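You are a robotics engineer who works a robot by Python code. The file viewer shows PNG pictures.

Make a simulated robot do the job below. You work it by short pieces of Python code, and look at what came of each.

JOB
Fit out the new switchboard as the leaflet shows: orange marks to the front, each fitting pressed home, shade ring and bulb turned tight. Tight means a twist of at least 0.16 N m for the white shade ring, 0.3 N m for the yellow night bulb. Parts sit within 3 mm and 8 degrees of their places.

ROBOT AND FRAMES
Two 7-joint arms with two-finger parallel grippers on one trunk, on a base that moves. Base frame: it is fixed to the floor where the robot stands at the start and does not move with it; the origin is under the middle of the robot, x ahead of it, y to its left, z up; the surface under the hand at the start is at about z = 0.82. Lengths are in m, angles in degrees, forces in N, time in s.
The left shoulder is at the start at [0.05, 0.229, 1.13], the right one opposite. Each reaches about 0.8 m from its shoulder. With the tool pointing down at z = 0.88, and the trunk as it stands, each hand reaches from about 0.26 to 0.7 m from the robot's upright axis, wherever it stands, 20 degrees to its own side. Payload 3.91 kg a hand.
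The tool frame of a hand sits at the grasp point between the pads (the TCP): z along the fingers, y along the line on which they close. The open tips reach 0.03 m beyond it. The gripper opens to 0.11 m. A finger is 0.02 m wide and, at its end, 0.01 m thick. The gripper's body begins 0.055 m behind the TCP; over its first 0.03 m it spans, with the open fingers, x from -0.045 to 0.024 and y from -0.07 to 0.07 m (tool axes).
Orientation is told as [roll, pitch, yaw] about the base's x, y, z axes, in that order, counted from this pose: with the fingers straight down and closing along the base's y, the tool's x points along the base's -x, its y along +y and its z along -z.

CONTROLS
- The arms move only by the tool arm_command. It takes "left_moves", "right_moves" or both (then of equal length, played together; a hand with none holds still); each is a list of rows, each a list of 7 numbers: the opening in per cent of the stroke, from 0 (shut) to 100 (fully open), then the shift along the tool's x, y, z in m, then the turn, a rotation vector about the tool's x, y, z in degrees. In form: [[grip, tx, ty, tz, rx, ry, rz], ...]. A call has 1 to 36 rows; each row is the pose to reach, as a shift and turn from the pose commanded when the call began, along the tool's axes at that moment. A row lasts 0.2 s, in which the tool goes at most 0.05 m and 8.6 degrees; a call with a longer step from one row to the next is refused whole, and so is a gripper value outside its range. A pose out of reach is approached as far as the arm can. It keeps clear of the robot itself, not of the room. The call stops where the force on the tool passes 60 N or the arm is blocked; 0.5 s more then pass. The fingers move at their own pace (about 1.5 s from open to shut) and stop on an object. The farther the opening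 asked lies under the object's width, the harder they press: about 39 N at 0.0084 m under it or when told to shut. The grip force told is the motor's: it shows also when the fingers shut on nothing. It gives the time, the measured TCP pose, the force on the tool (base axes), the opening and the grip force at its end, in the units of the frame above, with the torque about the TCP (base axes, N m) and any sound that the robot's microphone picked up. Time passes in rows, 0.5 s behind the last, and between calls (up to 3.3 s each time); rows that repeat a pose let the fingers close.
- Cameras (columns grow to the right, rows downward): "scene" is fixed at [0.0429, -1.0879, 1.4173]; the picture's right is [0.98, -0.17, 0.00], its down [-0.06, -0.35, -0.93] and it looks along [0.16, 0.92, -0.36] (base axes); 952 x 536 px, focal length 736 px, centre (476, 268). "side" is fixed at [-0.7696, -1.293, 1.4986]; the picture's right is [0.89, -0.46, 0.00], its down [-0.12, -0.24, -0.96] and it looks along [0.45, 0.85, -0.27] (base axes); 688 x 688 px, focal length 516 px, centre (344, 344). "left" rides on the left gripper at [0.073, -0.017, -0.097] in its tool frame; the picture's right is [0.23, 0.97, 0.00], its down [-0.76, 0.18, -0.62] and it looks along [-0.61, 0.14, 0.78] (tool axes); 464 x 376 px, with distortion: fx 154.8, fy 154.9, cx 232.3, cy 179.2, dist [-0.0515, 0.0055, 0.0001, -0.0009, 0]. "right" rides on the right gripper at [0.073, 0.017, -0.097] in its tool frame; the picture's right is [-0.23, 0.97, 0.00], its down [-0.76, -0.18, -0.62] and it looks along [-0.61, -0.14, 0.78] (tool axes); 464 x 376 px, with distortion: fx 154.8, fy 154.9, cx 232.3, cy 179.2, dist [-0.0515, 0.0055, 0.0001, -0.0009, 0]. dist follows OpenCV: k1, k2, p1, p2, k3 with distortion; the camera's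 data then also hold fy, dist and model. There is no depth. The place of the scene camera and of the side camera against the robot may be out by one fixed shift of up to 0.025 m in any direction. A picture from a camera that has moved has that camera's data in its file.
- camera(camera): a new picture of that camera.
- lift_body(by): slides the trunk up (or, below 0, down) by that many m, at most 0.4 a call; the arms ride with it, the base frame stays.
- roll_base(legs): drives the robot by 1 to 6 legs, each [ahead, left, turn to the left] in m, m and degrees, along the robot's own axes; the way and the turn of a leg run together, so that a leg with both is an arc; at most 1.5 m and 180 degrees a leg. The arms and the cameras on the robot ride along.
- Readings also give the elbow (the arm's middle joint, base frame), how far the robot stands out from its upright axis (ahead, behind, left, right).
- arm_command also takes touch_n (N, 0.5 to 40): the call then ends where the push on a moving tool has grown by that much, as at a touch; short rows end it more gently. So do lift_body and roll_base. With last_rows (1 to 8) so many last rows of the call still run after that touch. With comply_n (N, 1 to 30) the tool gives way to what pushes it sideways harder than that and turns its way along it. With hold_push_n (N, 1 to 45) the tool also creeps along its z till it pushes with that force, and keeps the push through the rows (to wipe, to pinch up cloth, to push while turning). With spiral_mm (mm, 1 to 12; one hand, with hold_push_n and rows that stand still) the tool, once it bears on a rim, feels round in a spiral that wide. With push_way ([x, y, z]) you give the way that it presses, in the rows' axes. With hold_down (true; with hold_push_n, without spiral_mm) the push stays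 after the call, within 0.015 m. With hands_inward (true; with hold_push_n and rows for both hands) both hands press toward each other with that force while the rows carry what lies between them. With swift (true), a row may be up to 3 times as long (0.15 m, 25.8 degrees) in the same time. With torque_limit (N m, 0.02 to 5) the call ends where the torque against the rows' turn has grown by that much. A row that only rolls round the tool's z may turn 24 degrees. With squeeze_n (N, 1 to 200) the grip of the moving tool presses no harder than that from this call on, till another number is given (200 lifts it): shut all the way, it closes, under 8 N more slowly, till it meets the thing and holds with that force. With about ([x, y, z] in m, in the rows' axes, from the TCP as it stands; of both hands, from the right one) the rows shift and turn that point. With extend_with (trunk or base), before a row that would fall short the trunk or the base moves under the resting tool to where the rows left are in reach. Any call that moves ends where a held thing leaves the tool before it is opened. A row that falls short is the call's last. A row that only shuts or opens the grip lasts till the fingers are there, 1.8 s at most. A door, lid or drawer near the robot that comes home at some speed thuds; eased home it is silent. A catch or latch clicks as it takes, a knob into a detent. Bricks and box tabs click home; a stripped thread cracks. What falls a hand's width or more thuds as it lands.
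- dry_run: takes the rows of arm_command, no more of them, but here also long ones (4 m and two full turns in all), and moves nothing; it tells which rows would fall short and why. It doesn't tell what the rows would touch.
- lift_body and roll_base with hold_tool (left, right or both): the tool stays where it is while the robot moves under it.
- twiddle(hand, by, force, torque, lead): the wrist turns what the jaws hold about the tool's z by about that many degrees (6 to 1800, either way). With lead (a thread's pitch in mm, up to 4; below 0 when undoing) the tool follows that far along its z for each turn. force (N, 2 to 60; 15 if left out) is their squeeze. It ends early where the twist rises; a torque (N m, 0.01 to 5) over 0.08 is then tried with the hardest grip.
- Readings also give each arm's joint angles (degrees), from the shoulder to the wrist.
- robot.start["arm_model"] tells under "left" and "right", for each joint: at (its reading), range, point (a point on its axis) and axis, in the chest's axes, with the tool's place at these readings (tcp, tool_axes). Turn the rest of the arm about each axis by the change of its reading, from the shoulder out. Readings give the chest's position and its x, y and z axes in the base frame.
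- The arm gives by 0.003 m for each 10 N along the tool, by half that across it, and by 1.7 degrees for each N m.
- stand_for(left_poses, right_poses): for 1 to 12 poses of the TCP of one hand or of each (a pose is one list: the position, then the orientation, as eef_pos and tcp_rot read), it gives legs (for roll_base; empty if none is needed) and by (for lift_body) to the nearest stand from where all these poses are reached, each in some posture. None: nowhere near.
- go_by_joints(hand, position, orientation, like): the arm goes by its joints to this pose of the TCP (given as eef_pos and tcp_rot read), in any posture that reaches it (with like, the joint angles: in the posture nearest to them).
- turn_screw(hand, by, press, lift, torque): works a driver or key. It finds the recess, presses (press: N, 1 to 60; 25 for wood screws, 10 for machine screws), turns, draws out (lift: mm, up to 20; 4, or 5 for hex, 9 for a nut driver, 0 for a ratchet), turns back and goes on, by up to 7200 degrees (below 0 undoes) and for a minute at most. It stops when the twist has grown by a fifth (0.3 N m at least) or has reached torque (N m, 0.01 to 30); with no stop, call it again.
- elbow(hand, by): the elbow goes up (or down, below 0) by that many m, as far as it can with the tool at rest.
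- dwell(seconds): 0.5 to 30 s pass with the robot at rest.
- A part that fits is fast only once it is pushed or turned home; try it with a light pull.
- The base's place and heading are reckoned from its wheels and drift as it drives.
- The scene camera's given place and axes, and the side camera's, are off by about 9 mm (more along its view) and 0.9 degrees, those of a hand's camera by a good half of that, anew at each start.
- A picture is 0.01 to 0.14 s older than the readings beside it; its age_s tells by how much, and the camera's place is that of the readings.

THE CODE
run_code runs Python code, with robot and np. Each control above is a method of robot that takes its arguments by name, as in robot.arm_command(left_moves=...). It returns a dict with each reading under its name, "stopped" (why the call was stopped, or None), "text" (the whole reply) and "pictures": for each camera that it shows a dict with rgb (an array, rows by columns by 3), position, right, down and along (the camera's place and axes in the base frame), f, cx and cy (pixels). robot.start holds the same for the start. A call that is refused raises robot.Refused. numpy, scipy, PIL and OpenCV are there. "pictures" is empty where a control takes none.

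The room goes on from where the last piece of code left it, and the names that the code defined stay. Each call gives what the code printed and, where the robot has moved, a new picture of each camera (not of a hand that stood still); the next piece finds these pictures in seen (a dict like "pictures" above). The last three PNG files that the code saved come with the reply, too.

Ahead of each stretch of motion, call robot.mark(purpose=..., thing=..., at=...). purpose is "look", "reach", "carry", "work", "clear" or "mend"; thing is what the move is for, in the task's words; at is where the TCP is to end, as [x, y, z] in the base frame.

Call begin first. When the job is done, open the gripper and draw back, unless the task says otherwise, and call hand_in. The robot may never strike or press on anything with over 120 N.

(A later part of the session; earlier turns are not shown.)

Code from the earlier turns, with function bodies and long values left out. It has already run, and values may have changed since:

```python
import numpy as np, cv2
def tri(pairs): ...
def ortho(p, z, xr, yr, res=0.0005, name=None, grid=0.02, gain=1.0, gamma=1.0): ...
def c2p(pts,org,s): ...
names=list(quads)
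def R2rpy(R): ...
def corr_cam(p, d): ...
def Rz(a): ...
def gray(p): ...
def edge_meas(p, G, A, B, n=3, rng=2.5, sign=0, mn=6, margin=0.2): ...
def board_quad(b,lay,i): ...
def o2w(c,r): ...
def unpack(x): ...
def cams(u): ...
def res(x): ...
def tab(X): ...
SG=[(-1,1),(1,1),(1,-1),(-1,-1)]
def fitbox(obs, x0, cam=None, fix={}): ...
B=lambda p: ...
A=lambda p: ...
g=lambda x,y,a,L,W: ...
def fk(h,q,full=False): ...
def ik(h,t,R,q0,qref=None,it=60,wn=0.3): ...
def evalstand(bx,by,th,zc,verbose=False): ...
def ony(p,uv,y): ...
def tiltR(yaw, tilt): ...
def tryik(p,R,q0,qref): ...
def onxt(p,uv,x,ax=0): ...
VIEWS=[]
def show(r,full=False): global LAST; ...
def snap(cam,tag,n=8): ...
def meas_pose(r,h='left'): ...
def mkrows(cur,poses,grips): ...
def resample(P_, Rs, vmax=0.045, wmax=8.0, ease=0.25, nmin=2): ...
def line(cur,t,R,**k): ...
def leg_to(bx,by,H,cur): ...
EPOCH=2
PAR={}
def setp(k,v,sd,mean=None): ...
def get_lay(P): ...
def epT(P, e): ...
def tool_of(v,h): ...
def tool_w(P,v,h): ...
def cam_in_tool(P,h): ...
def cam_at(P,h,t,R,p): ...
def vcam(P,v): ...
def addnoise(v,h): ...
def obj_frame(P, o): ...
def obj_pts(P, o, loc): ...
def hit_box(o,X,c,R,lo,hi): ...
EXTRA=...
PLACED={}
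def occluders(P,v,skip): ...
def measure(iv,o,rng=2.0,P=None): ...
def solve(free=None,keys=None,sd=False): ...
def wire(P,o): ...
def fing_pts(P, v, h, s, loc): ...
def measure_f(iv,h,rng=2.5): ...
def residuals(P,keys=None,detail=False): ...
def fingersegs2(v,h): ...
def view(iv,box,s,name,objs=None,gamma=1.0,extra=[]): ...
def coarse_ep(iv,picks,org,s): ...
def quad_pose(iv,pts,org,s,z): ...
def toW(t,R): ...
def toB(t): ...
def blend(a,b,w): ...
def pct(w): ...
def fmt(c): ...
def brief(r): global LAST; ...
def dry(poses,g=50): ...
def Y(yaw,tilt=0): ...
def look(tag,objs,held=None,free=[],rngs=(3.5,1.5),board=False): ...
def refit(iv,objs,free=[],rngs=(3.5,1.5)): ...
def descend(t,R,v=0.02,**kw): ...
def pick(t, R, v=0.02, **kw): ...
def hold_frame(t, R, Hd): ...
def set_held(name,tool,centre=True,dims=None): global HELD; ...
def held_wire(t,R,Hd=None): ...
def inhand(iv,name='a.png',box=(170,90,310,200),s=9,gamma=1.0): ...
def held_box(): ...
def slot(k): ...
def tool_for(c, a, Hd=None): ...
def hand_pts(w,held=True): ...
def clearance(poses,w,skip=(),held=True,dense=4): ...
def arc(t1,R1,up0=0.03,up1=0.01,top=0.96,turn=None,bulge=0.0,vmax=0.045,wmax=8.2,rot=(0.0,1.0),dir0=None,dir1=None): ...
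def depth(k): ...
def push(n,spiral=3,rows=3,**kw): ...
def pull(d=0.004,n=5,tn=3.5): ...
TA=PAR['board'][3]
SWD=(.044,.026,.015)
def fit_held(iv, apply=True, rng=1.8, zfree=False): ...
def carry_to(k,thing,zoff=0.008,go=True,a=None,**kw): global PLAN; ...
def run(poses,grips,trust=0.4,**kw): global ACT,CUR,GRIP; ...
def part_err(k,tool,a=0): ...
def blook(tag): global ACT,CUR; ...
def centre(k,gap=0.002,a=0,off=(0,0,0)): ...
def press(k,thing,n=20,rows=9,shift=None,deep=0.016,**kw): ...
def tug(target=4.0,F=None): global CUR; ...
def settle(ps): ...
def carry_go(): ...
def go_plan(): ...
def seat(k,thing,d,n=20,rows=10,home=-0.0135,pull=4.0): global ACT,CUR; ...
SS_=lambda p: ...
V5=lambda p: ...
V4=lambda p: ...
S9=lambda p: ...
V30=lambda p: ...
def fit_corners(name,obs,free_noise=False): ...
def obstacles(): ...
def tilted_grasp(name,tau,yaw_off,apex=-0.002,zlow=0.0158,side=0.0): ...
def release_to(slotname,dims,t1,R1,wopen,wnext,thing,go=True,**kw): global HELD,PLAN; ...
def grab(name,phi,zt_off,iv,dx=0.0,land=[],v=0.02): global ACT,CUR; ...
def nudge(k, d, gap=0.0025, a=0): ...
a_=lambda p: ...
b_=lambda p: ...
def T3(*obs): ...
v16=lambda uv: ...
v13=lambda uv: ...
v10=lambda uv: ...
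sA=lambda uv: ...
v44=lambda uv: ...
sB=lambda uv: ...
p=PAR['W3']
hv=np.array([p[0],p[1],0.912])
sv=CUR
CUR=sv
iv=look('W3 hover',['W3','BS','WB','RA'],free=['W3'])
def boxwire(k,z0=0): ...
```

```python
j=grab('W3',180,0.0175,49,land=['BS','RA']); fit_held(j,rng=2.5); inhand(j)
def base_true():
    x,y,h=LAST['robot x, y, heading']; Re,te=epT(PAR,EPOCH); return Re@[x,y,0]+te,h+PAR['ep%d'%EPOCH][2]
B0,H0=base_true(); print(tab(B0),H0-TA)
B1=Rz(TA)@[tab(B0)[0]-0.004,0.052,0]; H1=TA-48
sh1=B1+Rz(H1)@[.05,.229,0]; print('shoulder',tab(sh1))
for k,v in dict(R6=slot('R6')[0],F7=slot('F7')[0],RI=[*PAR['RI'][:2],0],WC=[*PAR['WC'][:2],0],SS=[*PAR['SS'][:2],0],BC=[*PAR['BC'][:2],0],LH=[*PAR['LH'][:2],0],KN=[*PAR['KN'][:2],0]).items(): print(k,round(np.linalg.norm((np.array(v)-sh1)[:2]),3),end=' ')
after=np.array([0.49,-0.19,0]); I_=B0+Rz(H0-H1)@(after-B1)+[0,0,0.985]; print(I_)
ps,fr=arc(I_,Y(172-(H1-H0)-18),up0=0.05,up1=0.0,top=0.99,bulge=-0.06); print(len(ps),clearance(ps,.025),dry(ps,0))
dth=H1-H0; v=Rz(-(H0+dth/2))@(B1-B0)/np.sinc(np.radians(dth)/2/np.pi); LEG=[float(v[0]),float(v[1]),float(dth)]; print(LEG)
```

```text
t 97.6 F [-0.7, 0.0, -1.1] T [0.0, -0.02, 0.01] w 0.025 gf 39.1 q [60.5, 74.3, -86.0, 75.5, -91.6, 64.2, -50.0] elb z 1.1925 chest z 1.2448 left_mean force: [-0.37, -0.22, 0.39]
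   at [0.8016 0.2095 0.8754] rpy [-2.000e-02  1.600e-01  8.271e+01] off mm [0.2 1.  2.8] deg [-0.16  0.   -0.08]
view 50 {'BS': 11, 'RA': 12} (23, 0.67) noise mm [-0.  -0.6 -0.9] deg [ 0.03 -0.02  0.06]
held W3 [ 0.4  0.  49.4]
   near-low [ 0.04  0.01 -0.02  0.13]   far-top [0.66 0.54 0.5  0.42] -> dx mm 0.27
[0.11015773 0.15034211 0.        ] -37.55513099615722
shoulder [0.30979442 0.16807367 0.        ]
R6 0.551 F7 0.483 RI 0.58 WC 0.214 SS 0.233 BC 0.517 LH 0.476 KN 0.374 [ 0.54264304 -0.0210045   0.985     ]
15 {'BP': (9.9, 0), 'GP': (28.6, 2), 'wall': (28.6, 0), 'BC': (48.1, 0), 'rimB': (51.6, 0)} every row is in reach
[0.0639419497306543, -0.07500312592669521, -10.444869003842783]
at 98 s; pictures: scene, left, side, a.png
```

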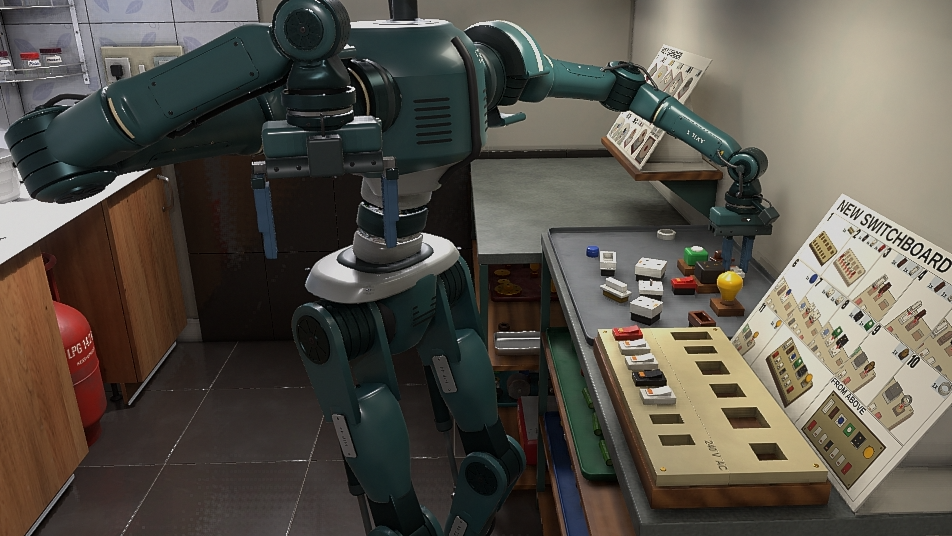

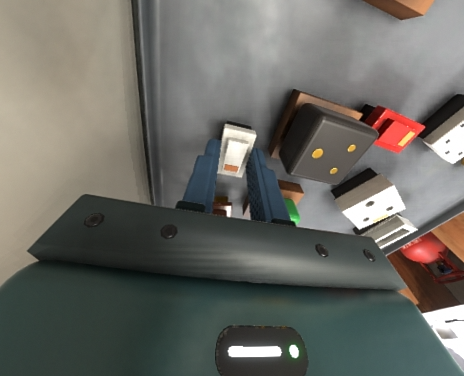

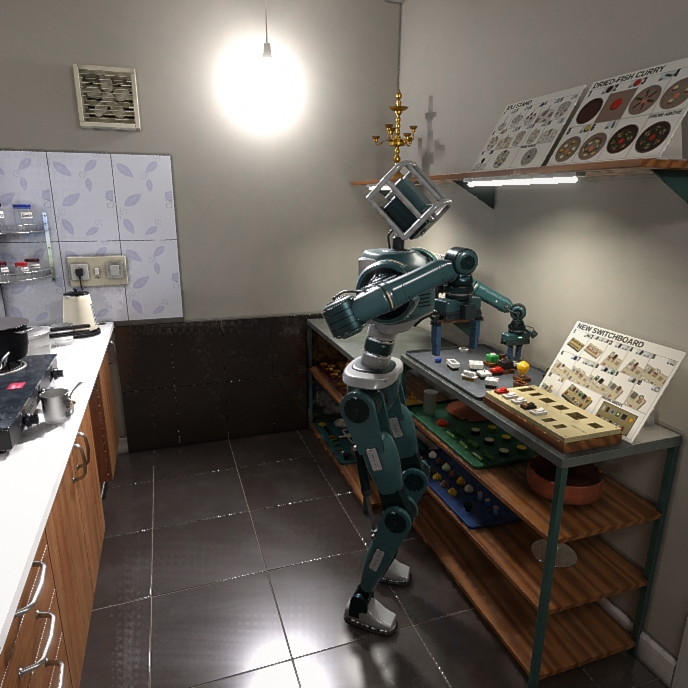

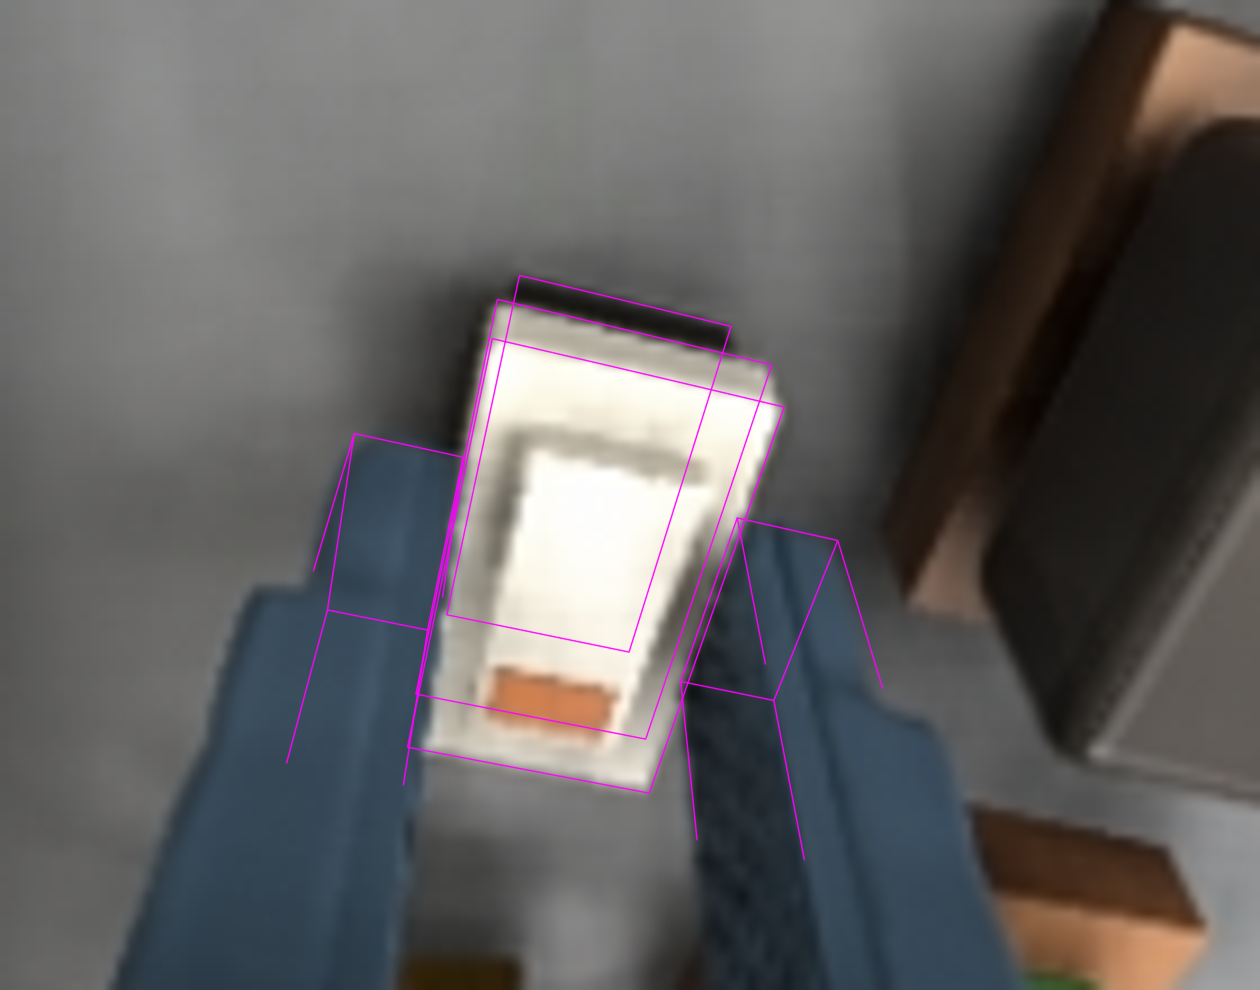

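```python
B1=Rz(TA)@[tab(B0)[0]-0.004,0.088,0]; H1=TA-53
sh1=B1+Rz(H1)@[.05,.229,0]; print('shoulder',tab(sh1))
after=np.array([0.49,-0.19,0]); I_=B0+Rz(H0-H1)@(after-B1)+[0,0,0.985]; print(I_)
ps,fr=arc(I_,Y(172-(H1-H0)-18),up0=0.05,up1=0.0,top=0.99,bulge=-0.06); print(len(ps),clearance(ps,.025),dry(ps,0))
dth=H1-H0; v=Rz(-(H0+dth/2))@(B1-B0)/np.sinc(np.radians(dth)/2/np.pi); LEG=[float(v[0]),float(v[1]),float(dth)]; print(LEG)
c,a=slot('F6'); robot.mark(purpose='carry',thing='white switch',at=toB(c+[0,0,0.036]))
run(ps,0)
blook('before drive')
r=robot.roll_base(legs=[LEG]); brief(r); print(r['robot x, y, heading'])
EPOCH=3; setp('ep3',PAR['ep2'],[.006,.006,.7])
snap('left','after drive'); iv=len(VIEWS)-1; VIEWS[iv]['held']=held_box(); addnoise(VIEWS[iv],'left')
view(iv,(0,0,464,260),3.2,'a.png')
```

```text
shoulder [0.31913601 0.18588386 0.        ]
[ 0.55911632 -0.02018236  0.985     ]
15 {'BP': (9.9, 0), 'GP': (28.5, 2), 'wall': (28.6, 0), 'BC': (48.1, 0), 'BU': (49.8, 7)} every row is in reach
[0.04160672922192661, -0.046852276667583, -15.444869003842783]
t 101.1 F [0.1, -0.5, 0.1] T [0.02, 0.0, 0.03] w 0.0248 gf 39.5 q [71.2, 50.8, -80.7, 113.7, -102.8, 89.8, 97.5] elb z 1.1794 chest z 1.2426
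   at [0.5594 -0.0225 0.9824] rpy [-5.0000e-02  2.0000e-02  1.6951e+02] off mm [ 0.2 -2.3 -2.6] deg [ 0.05 -0.03  0.07]
view 51 {'B': 7, 'F6': 5, 'F7': 8, 'R1': 14, 'R2': 13, 'R3': 16, 'R4': 14, 'R5': 15, 'R6': 7} (99, 0.25) noise mm [-0.5 -0.2  0.5] deg [-0.02  0.06  0.  ]
t 102.7 F [-0.4, -0.5, -0.1] T [0.0, -0.02, 0.02] w 0.0248 gf 38.7 q [71.2, 50.8, -80.7, 113.7, -102.8, 89.8, 97.4] elb z 1.18 chest z 1.2431
[0.1154, 0.0763, -60.9]
at 103 s; pictures: scene, right, left, side, a.png
```

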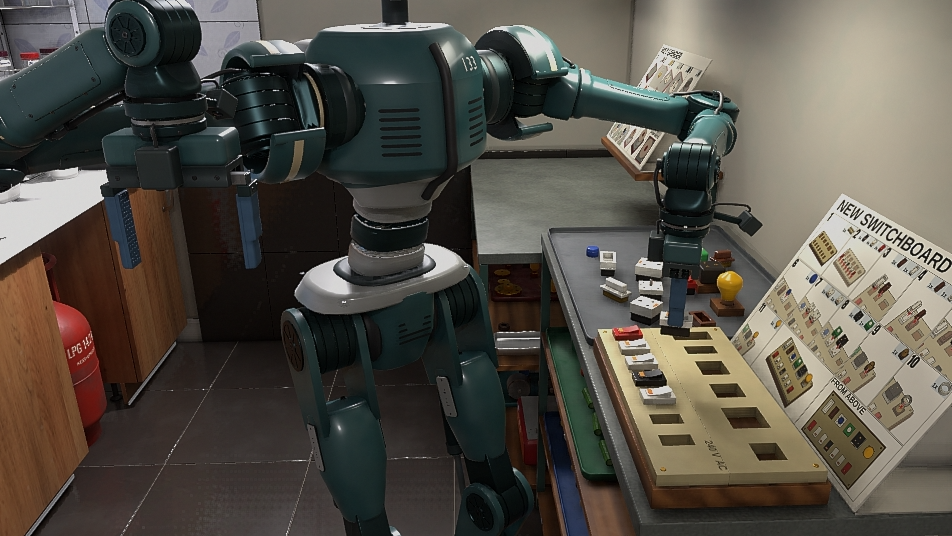

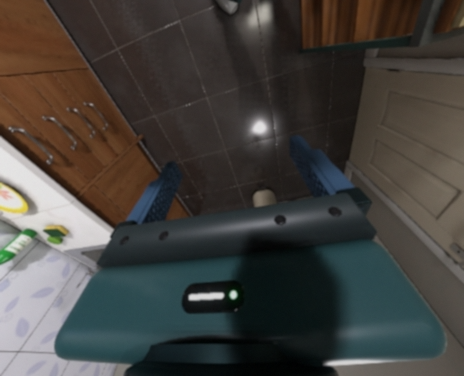

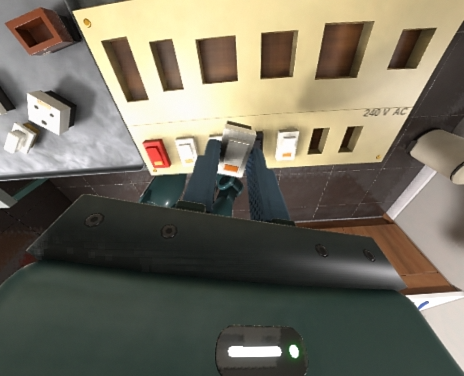

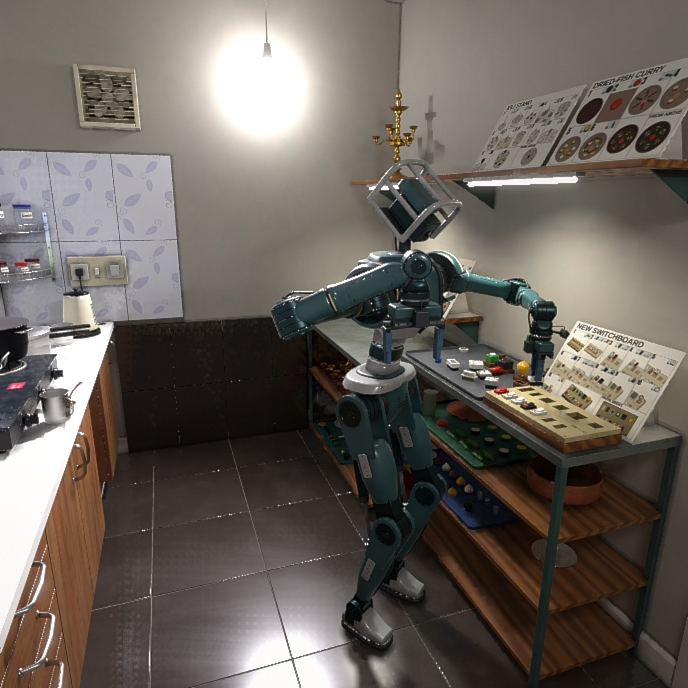

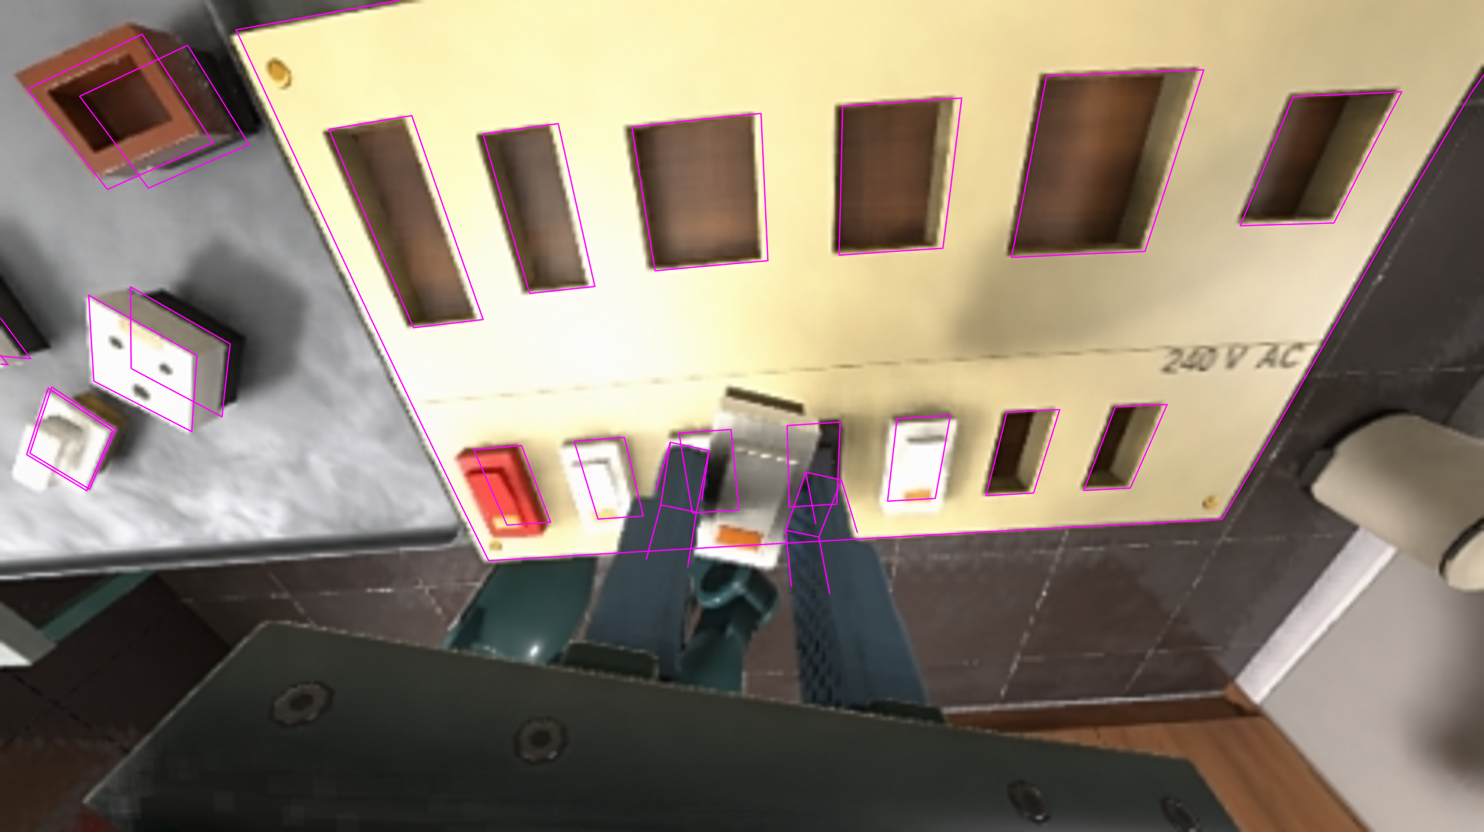

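```python
free_=[n for n in names if n not in PLACED]
refit(iv,free_+['SS'],free=['ep3'],rngs=(2.5,1.5))
ACT=tool_w(PAR,VIEWS[iv],'left'); CUR=ACT
B0,H0=base_true(); print(tab(B0),H0-TA,tab(B0+Rz(H0)@[.05,.229,0]))
c,a=slot('F6'); t1,R1=tool_for(c+[0,0,0.008],a)
ps,fr=arc(t1,R1,up0=0.0,up1=0.014,top=0.955); print(len(ps),clearance(ps,.025),dry(ps,0)); PLAN=(ps,'F6','white switch',t1,0.008)
iv=carry_go(); d,rv=part_err('F6',ACT); inhand(iv,box=(100,0,464,230),s=4)
```

```text
view 52 {'B': 12, 'F6': 12, 'F7': 12, 'R1': 15, 'R2': 14, 'R3': 16, 'R4': 16, 'R5': 16, 'R6': 14, 'SS': 15} (142, 0.38) noise mm [-0.  -0.  -0.3] deg [ 0.06  0.02 -0.  ] ('ep3', [-0.0008, -0.0077, -0.7297])
[0.10396974 0.08968508 0.        ] -53.51737843964152 [0.31782321 0.1856418  0.        ]
7 {'board': (8.0, 6), 'F5': (16.2, 6), 'F4': (38.5, 3), 'F3': (51.8, 1), 'F2': (65.7, 0)} every row is in reach
t 104.6 F [0.0, -0.2, 0.1] T [0.0, 0.0, 0.01] w 0.0248 gf 39.1 q [68.1, 26.8, -82.6, 88.1, -109.5, 86.3, 113.8] elb z 1.1393 chest z 1.2431
   at [0.4343 -0.3026 0.9249] rpy [3.600e-01 5.000e-02 1.719e+02] off mm [0.  0.6 0.7] deg [-0.34  0.13  0.01]
view 53 {'B': 8, 'F7': 9, 'R4': 2, 'R5': 7, 'R6': 13} (39, 0.42) noise mm [-0.1  0.1 -0.7] deg [-0.01  0.04 -0.05]
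   part vs F6 mm [-0.24  0.37  8.03] deg [-0.37  0.13 -0.04]
at 105 s; pictures: scene, left, side, a.png
```

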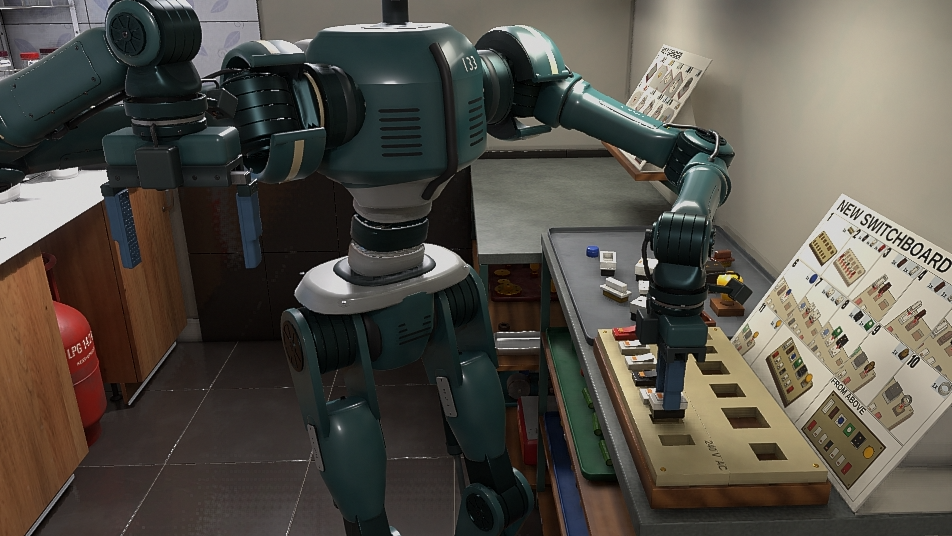

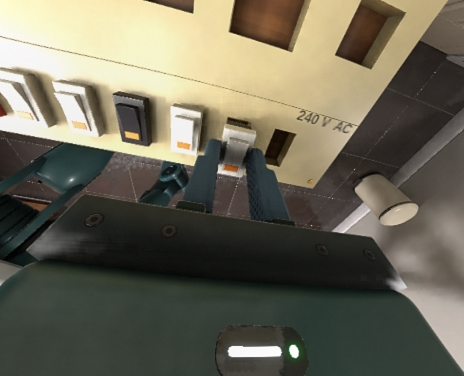

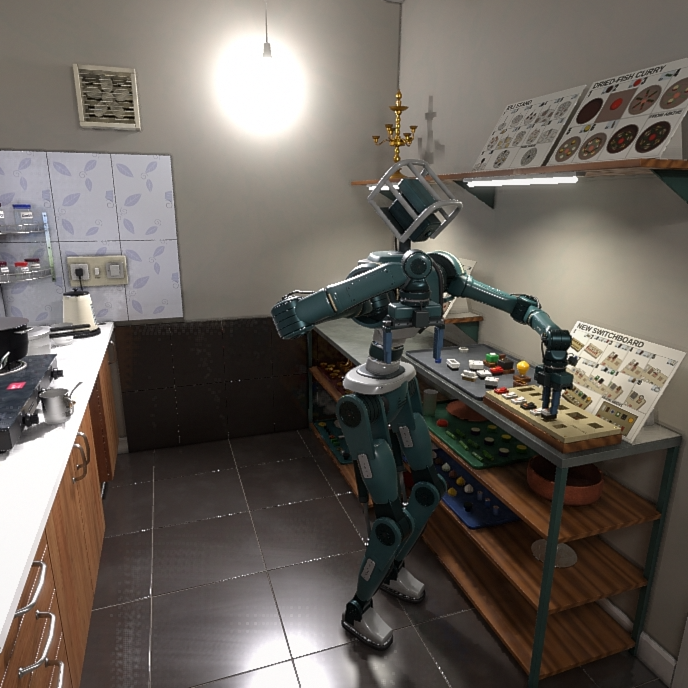

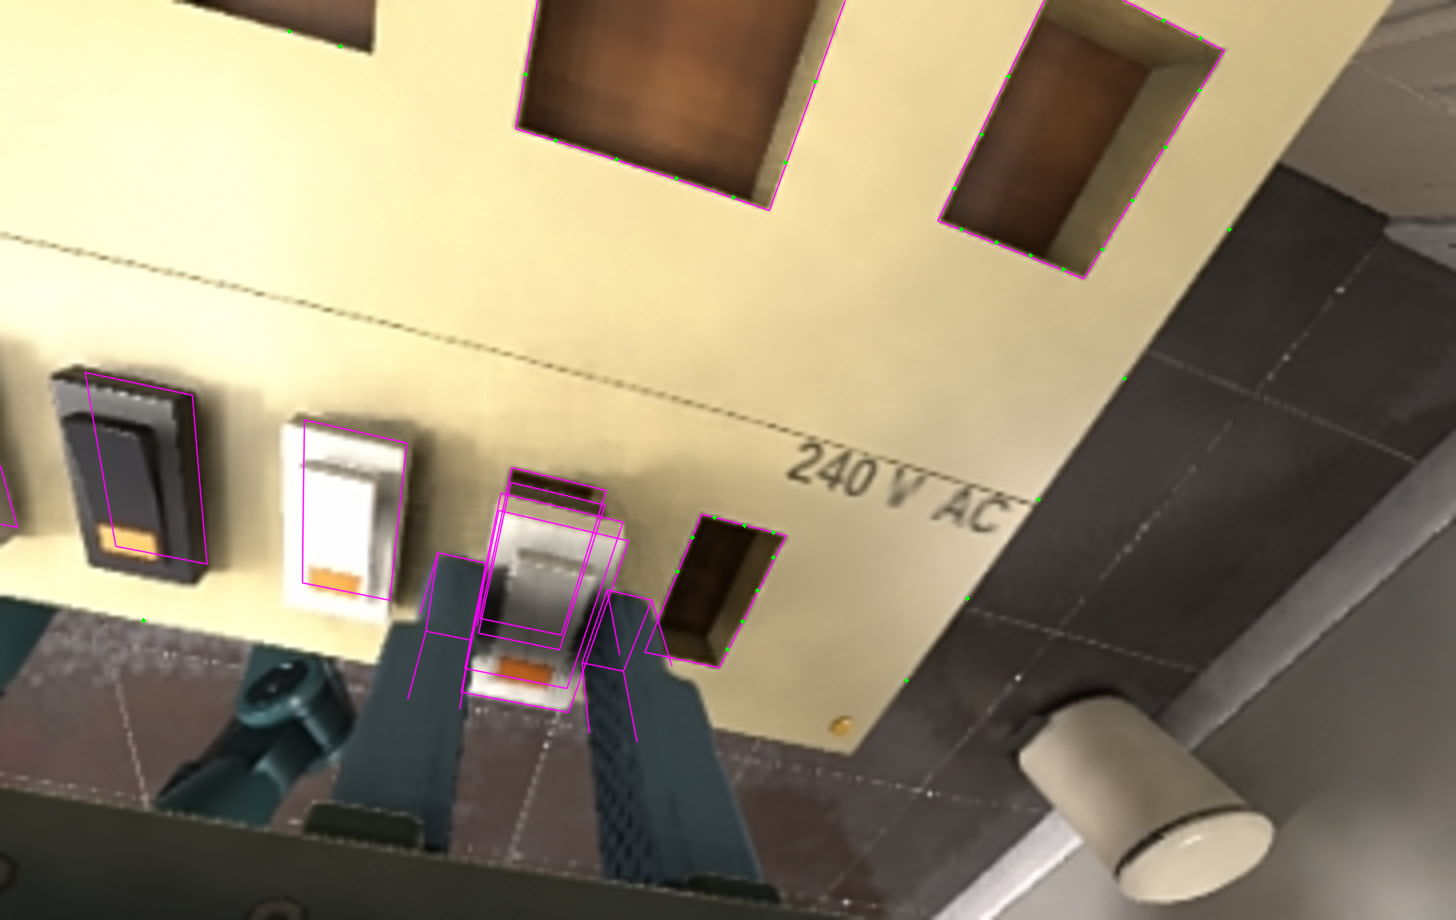

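```python
f=seat('F6','white switch',d,rows=11,pull=5)
p=PAR['RA']; hv=np.array([p[0],p[1],0.908])
if f<-1.8:
    release_to('F6',SWD,hv,Y(p[2]+180),.034,.038,'red switch',go=False,up0=0.022,up1=0.01,top=0.95,bulge=-0.06)
    print(clearance(PLAN[0][1:],.038,skip=('F5','F6','board')))
    sv=CUR; CUR=(hv,Y(p[2]+180)); print(clearance([(CUR[0]-[0,0,.036],CUR[1])],.038)); CUR=sv
```

```text
t 107.2 F [1.1, 3.8, 21.3] T [0.31, 0.04, 0.0] w 0.0248 gf 38.9 q [66.3, 25.8, -83.6, 85.4, -111.0, 84.3, 112.6] elb z 1.1309 chest z 1.2433 left_mean force: [1.02, 2.64, 13.21] heard: snap
   at [0.4349 -0.3032 0.9024] rpy [1.1000e-01 1.8000e-01 1.7175e+02] off mm [  0.5  -0.2 -21.9] deg [-0.07 -0.05 -0.14]
view 54 {'B': 9, 'F7': 9, 'R5': 7, 'R6': 10} (35, 0.27) noise mm [-0.6 -0.   0.4] deg [-0.03  0.03  0.  ]
   part vs F6 mm [  0.06  -0.04 -13.4 ] deg [-0.15 -0.03 -0.14]
t 108.0 F [0.6, 2.8, -2.3] T [0.0, -0.03, -0.02] w 0.0248 gf 38.9 q [66.4, 25.9, -83.6, 85.7, -111.0, 84.4, 112.8] elb z 1.1309 chest z 1.242
   at [0.4349 -0.3033 0.9024] rpy [1.0000e-02 1.0000e-01 1.7175e+02] off mm [ 0.6 -0.1 -2.5] deg [ 0.05  0.02 -0.12]
   pull -2.3 N (mean None), rose 0.0 mm
17 {'F6': (3.9, 0), 'F5': (5.9, 0), 'board': (10.9, 0), 'BP': (22.6, 16), 'RA': (25.1, 16)} every row is in reach
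{'BP': (22.6, 16), 'RA': (25.1, 16), 'F4': (30.6, 2), 'BS': (33.8, 16), 'F3': (34.4, 4)}
{'RA': (6.1, 0), 'BU': (18.8, 0), 'BP': (22.2, 0), 'BS': (27.2, 0), 'RG': (36.4, 0)}
at 108 s; pictures: scene, left, side, a.png
```

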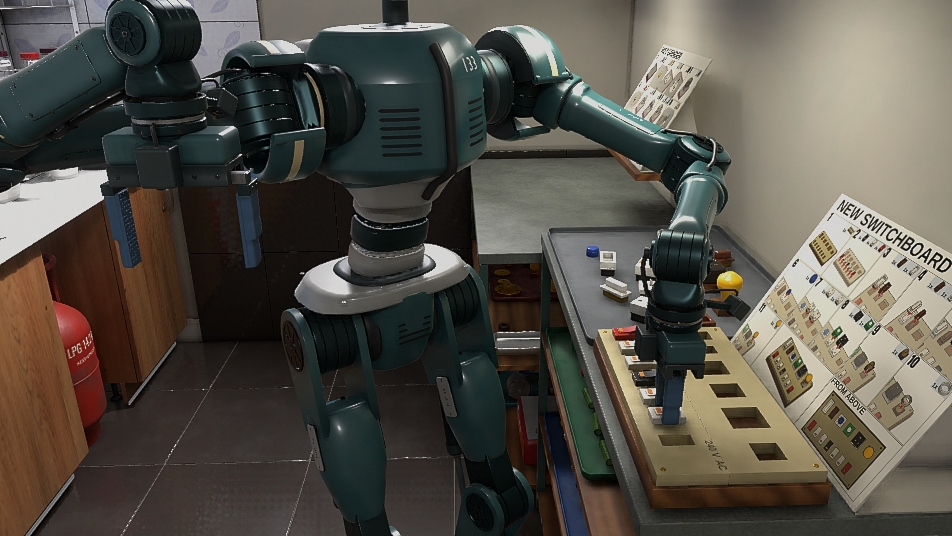

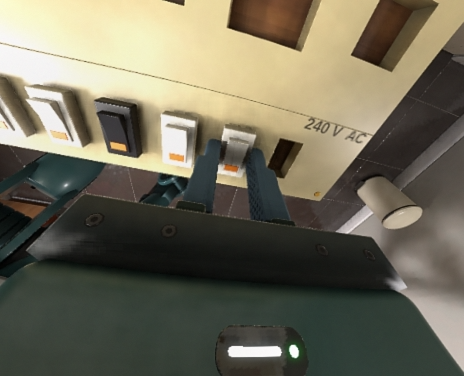

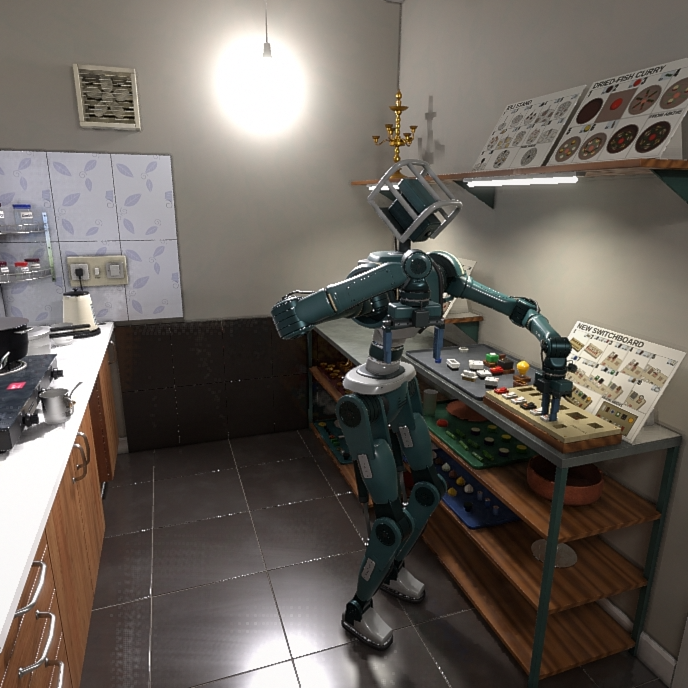

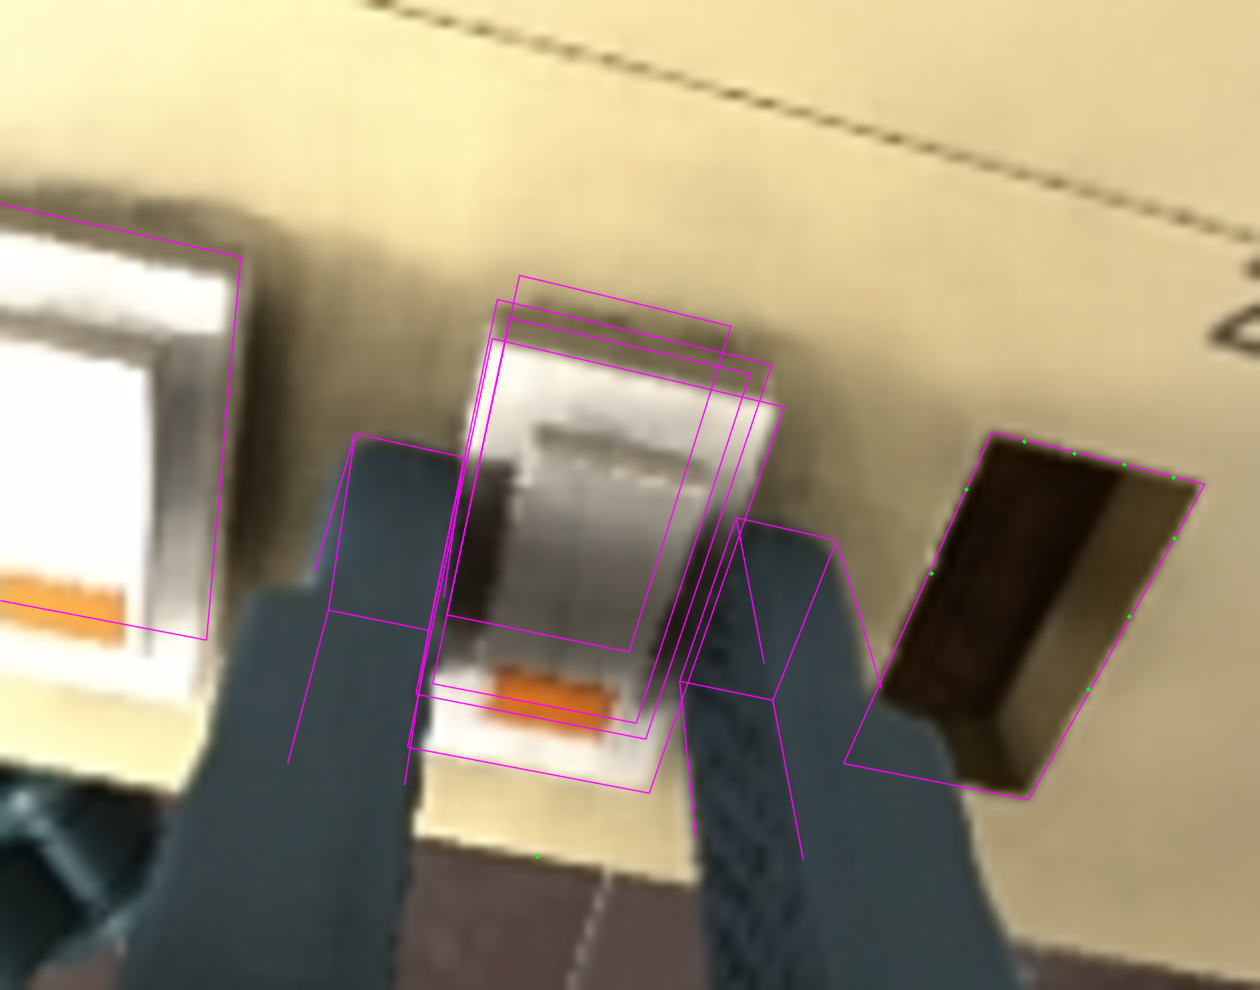

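```python
go_plan()
iv=look('RA hover',['RA','BS','RG','SS','WB'],free=['RA'])
view(iv,(60,0,420,240),4,'a.png',extra=boxwire('BP')+boxwire('GP'))
```

```text
t 112.4 F [-0.4, 0.4, 0.7] T [0.02, -0.01, -0.01] w 0.0373 gf 0.1 q [53.5, 114.0, -97.7, 113.9, -93.1, 46.2, 52.5] elb z 1.3065 chest z 1.2425
   at [0.6759 0.1736 0.9069] rpy [1.3000e-01 4.0000e-02 1.7107e+02] off mm [-1.1  1.2 -1.1] deg [-0.13 -0.02  0.21]
view 55 {'RA': 14, 'BS': 8, 'RG': 7} (82, 0.5) noise mm [ 0.8 -0.7 -0.2] deg [-0.01 -0.    0.  ] ('RA', [0.6768, 0.1723, -10.0687])
at 112 s; pictures: scene, left, side, a.png
```

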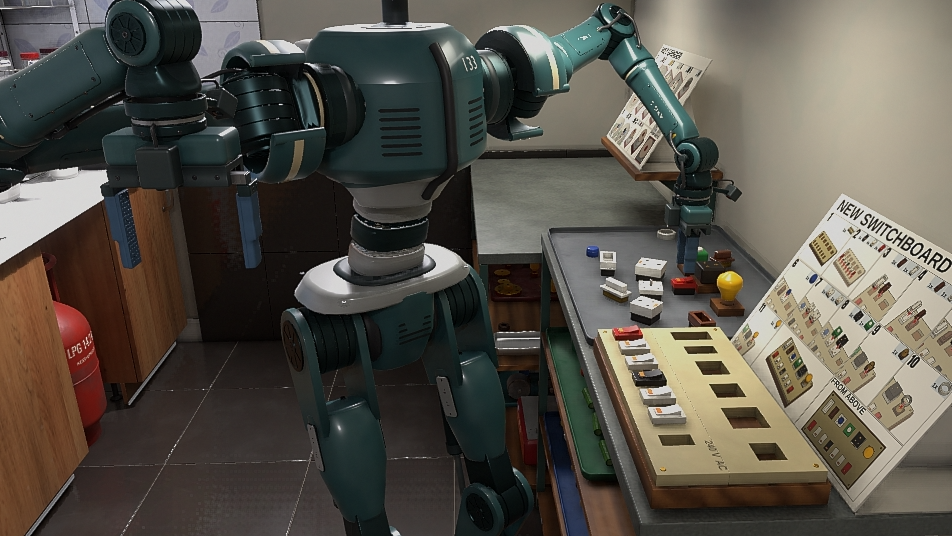

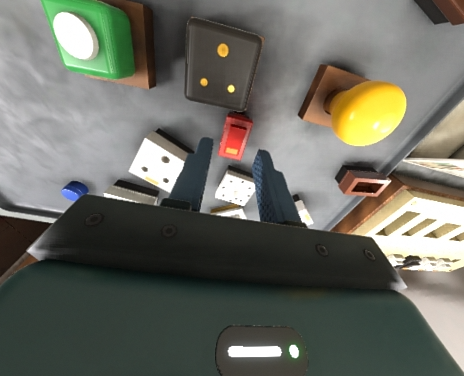

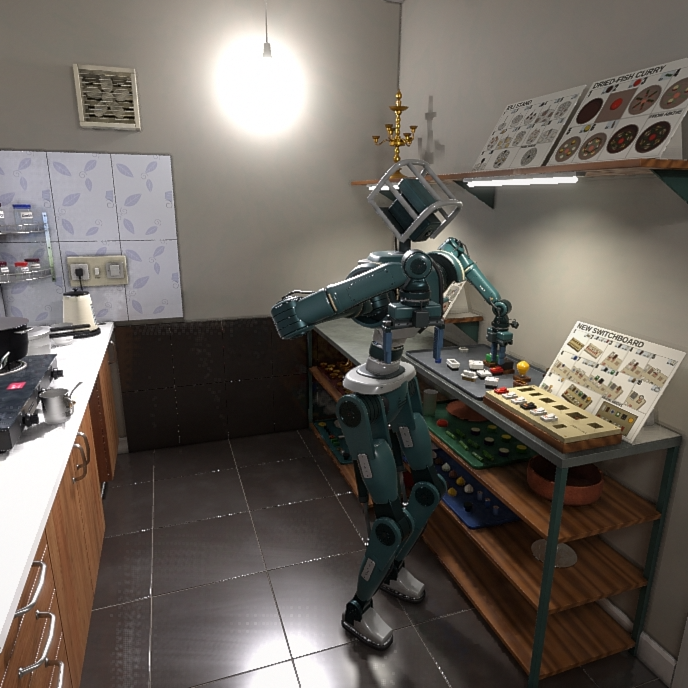

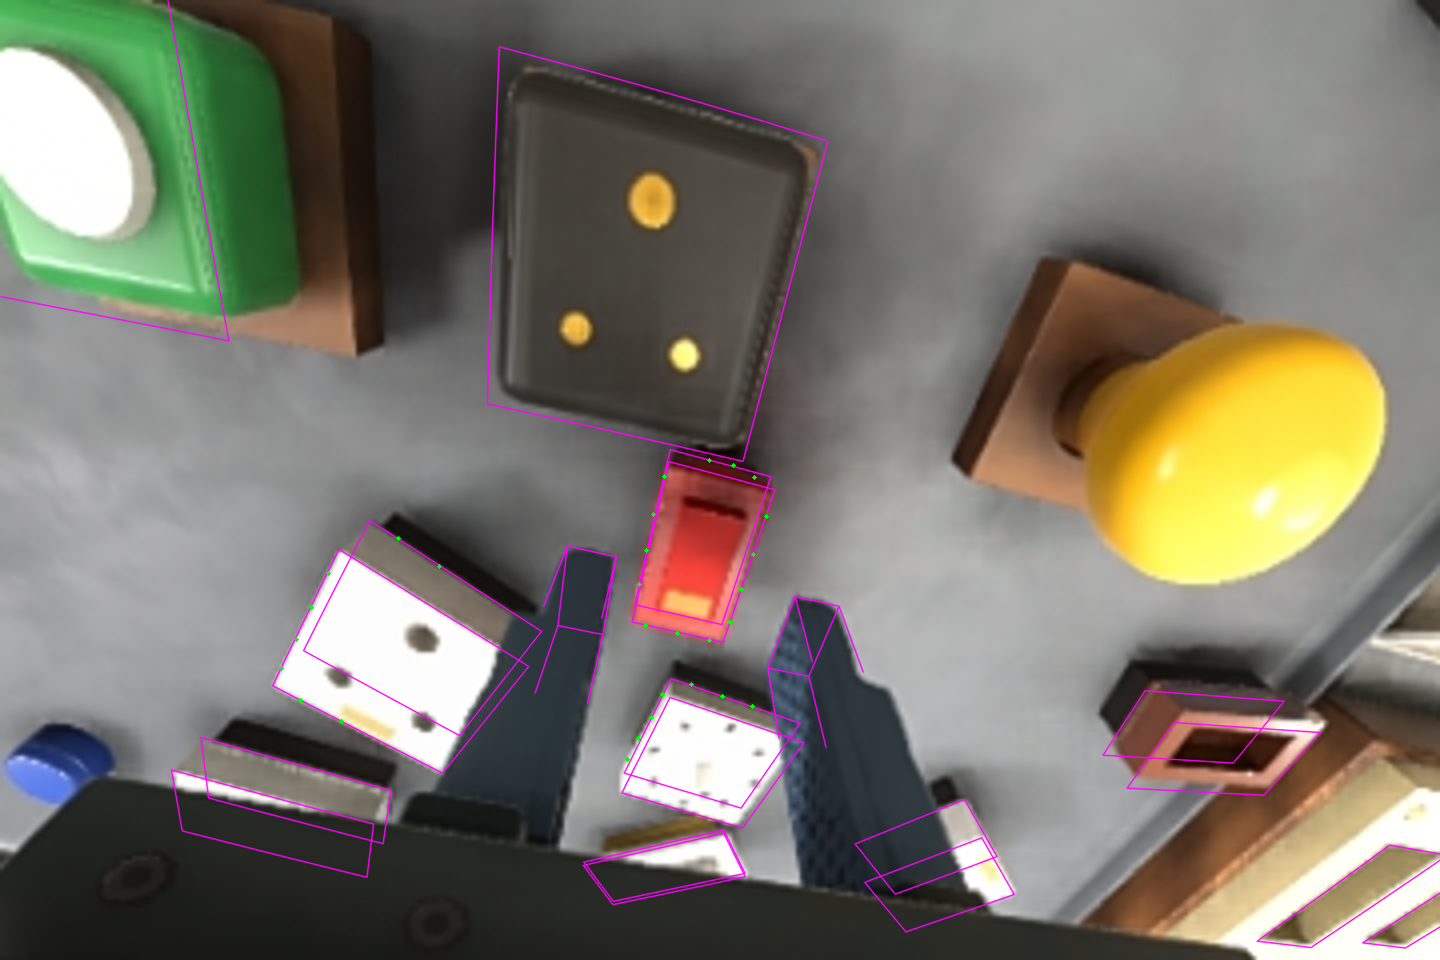

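```python
j=grab('RA',180,0.0165,55,land=['BS','RG']); fit_held(j,rng=2.5); inhand(j,'b.png')
iv=carry_to('F7','red switch',zoff=0.008,up0=0.036,up1=0.014,top=0.96,bulge=-0.06)
d,rv=part_err('F7',ACT); inhand(iv,box=(100,0,464,230),s=4)
```

```text
t 114.5 F [-0.3, -0.5, -0.4] T [0.01, 0.0, -0.01] w 0.0247 gf 39.5 q [51.7, 108.6, -101.5, 110.1, -95.6, 40.9, 54.1] elb z 1.2907 chest z 1.2425 left_mean force: [-0.21, -0.04, 0.24]
   at [0.6767 0.1713 0.8726] rpy [ 1.9000e-01 -1.0000e-02  1.7004e+02] off mm [-0.  -1.   1.1] deg [-0.18  0.05  0.11]
view 56 {'BS': 5, 'RG': 3} (8, 0.25) noise mm [ 0.6 -0.5 -0.5] deg [-0.01 -0.   -0.01]
held RA [-0.8  0.  47.1]
   near-low [-0.59 -0.28 -0.26 -0.34]   far-top [-0.5  -0.46 -0.37 -0.25] -> dx mm -0.37
18 {'board': (8.0, 17), 'BP': (11.1, 0), 'F6': (14.7, 17), 'RG': (17.6, 2), 'BU': (20.7, 0)} every row is in reach
t 118.7 F [-0.7, -0.7, 0.2] T [0.02, 0.01, -0.02] w 0.0247 gf 38.5 q [68.2, 18.2, -80.2, 74.8, -110.6, 87.0, 108.4] elb z 1.1351 chest z 1.2438
   at [0.4270 -0.3472 0.9234] rpy [ 1.8000e-01 -1.0000e-02  1.7162e+02] off mm [-2.6  2.9  1.4] deg [-0.17  0.03 -0.27]
view 57 {'B': 8, 'F7': 4, 'R5': 5, 'R6': 9} (26, 0.3) noise mm [-0.1 -0.6 -0.1] deg [-0.03  0.01  0.  ]
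   part vs F7 mm [-2.92  1.67  9.29] deg [-0.21  0.01 -0.26]
at 119 s; pictures: scene, left, side, b.png, a.png
```

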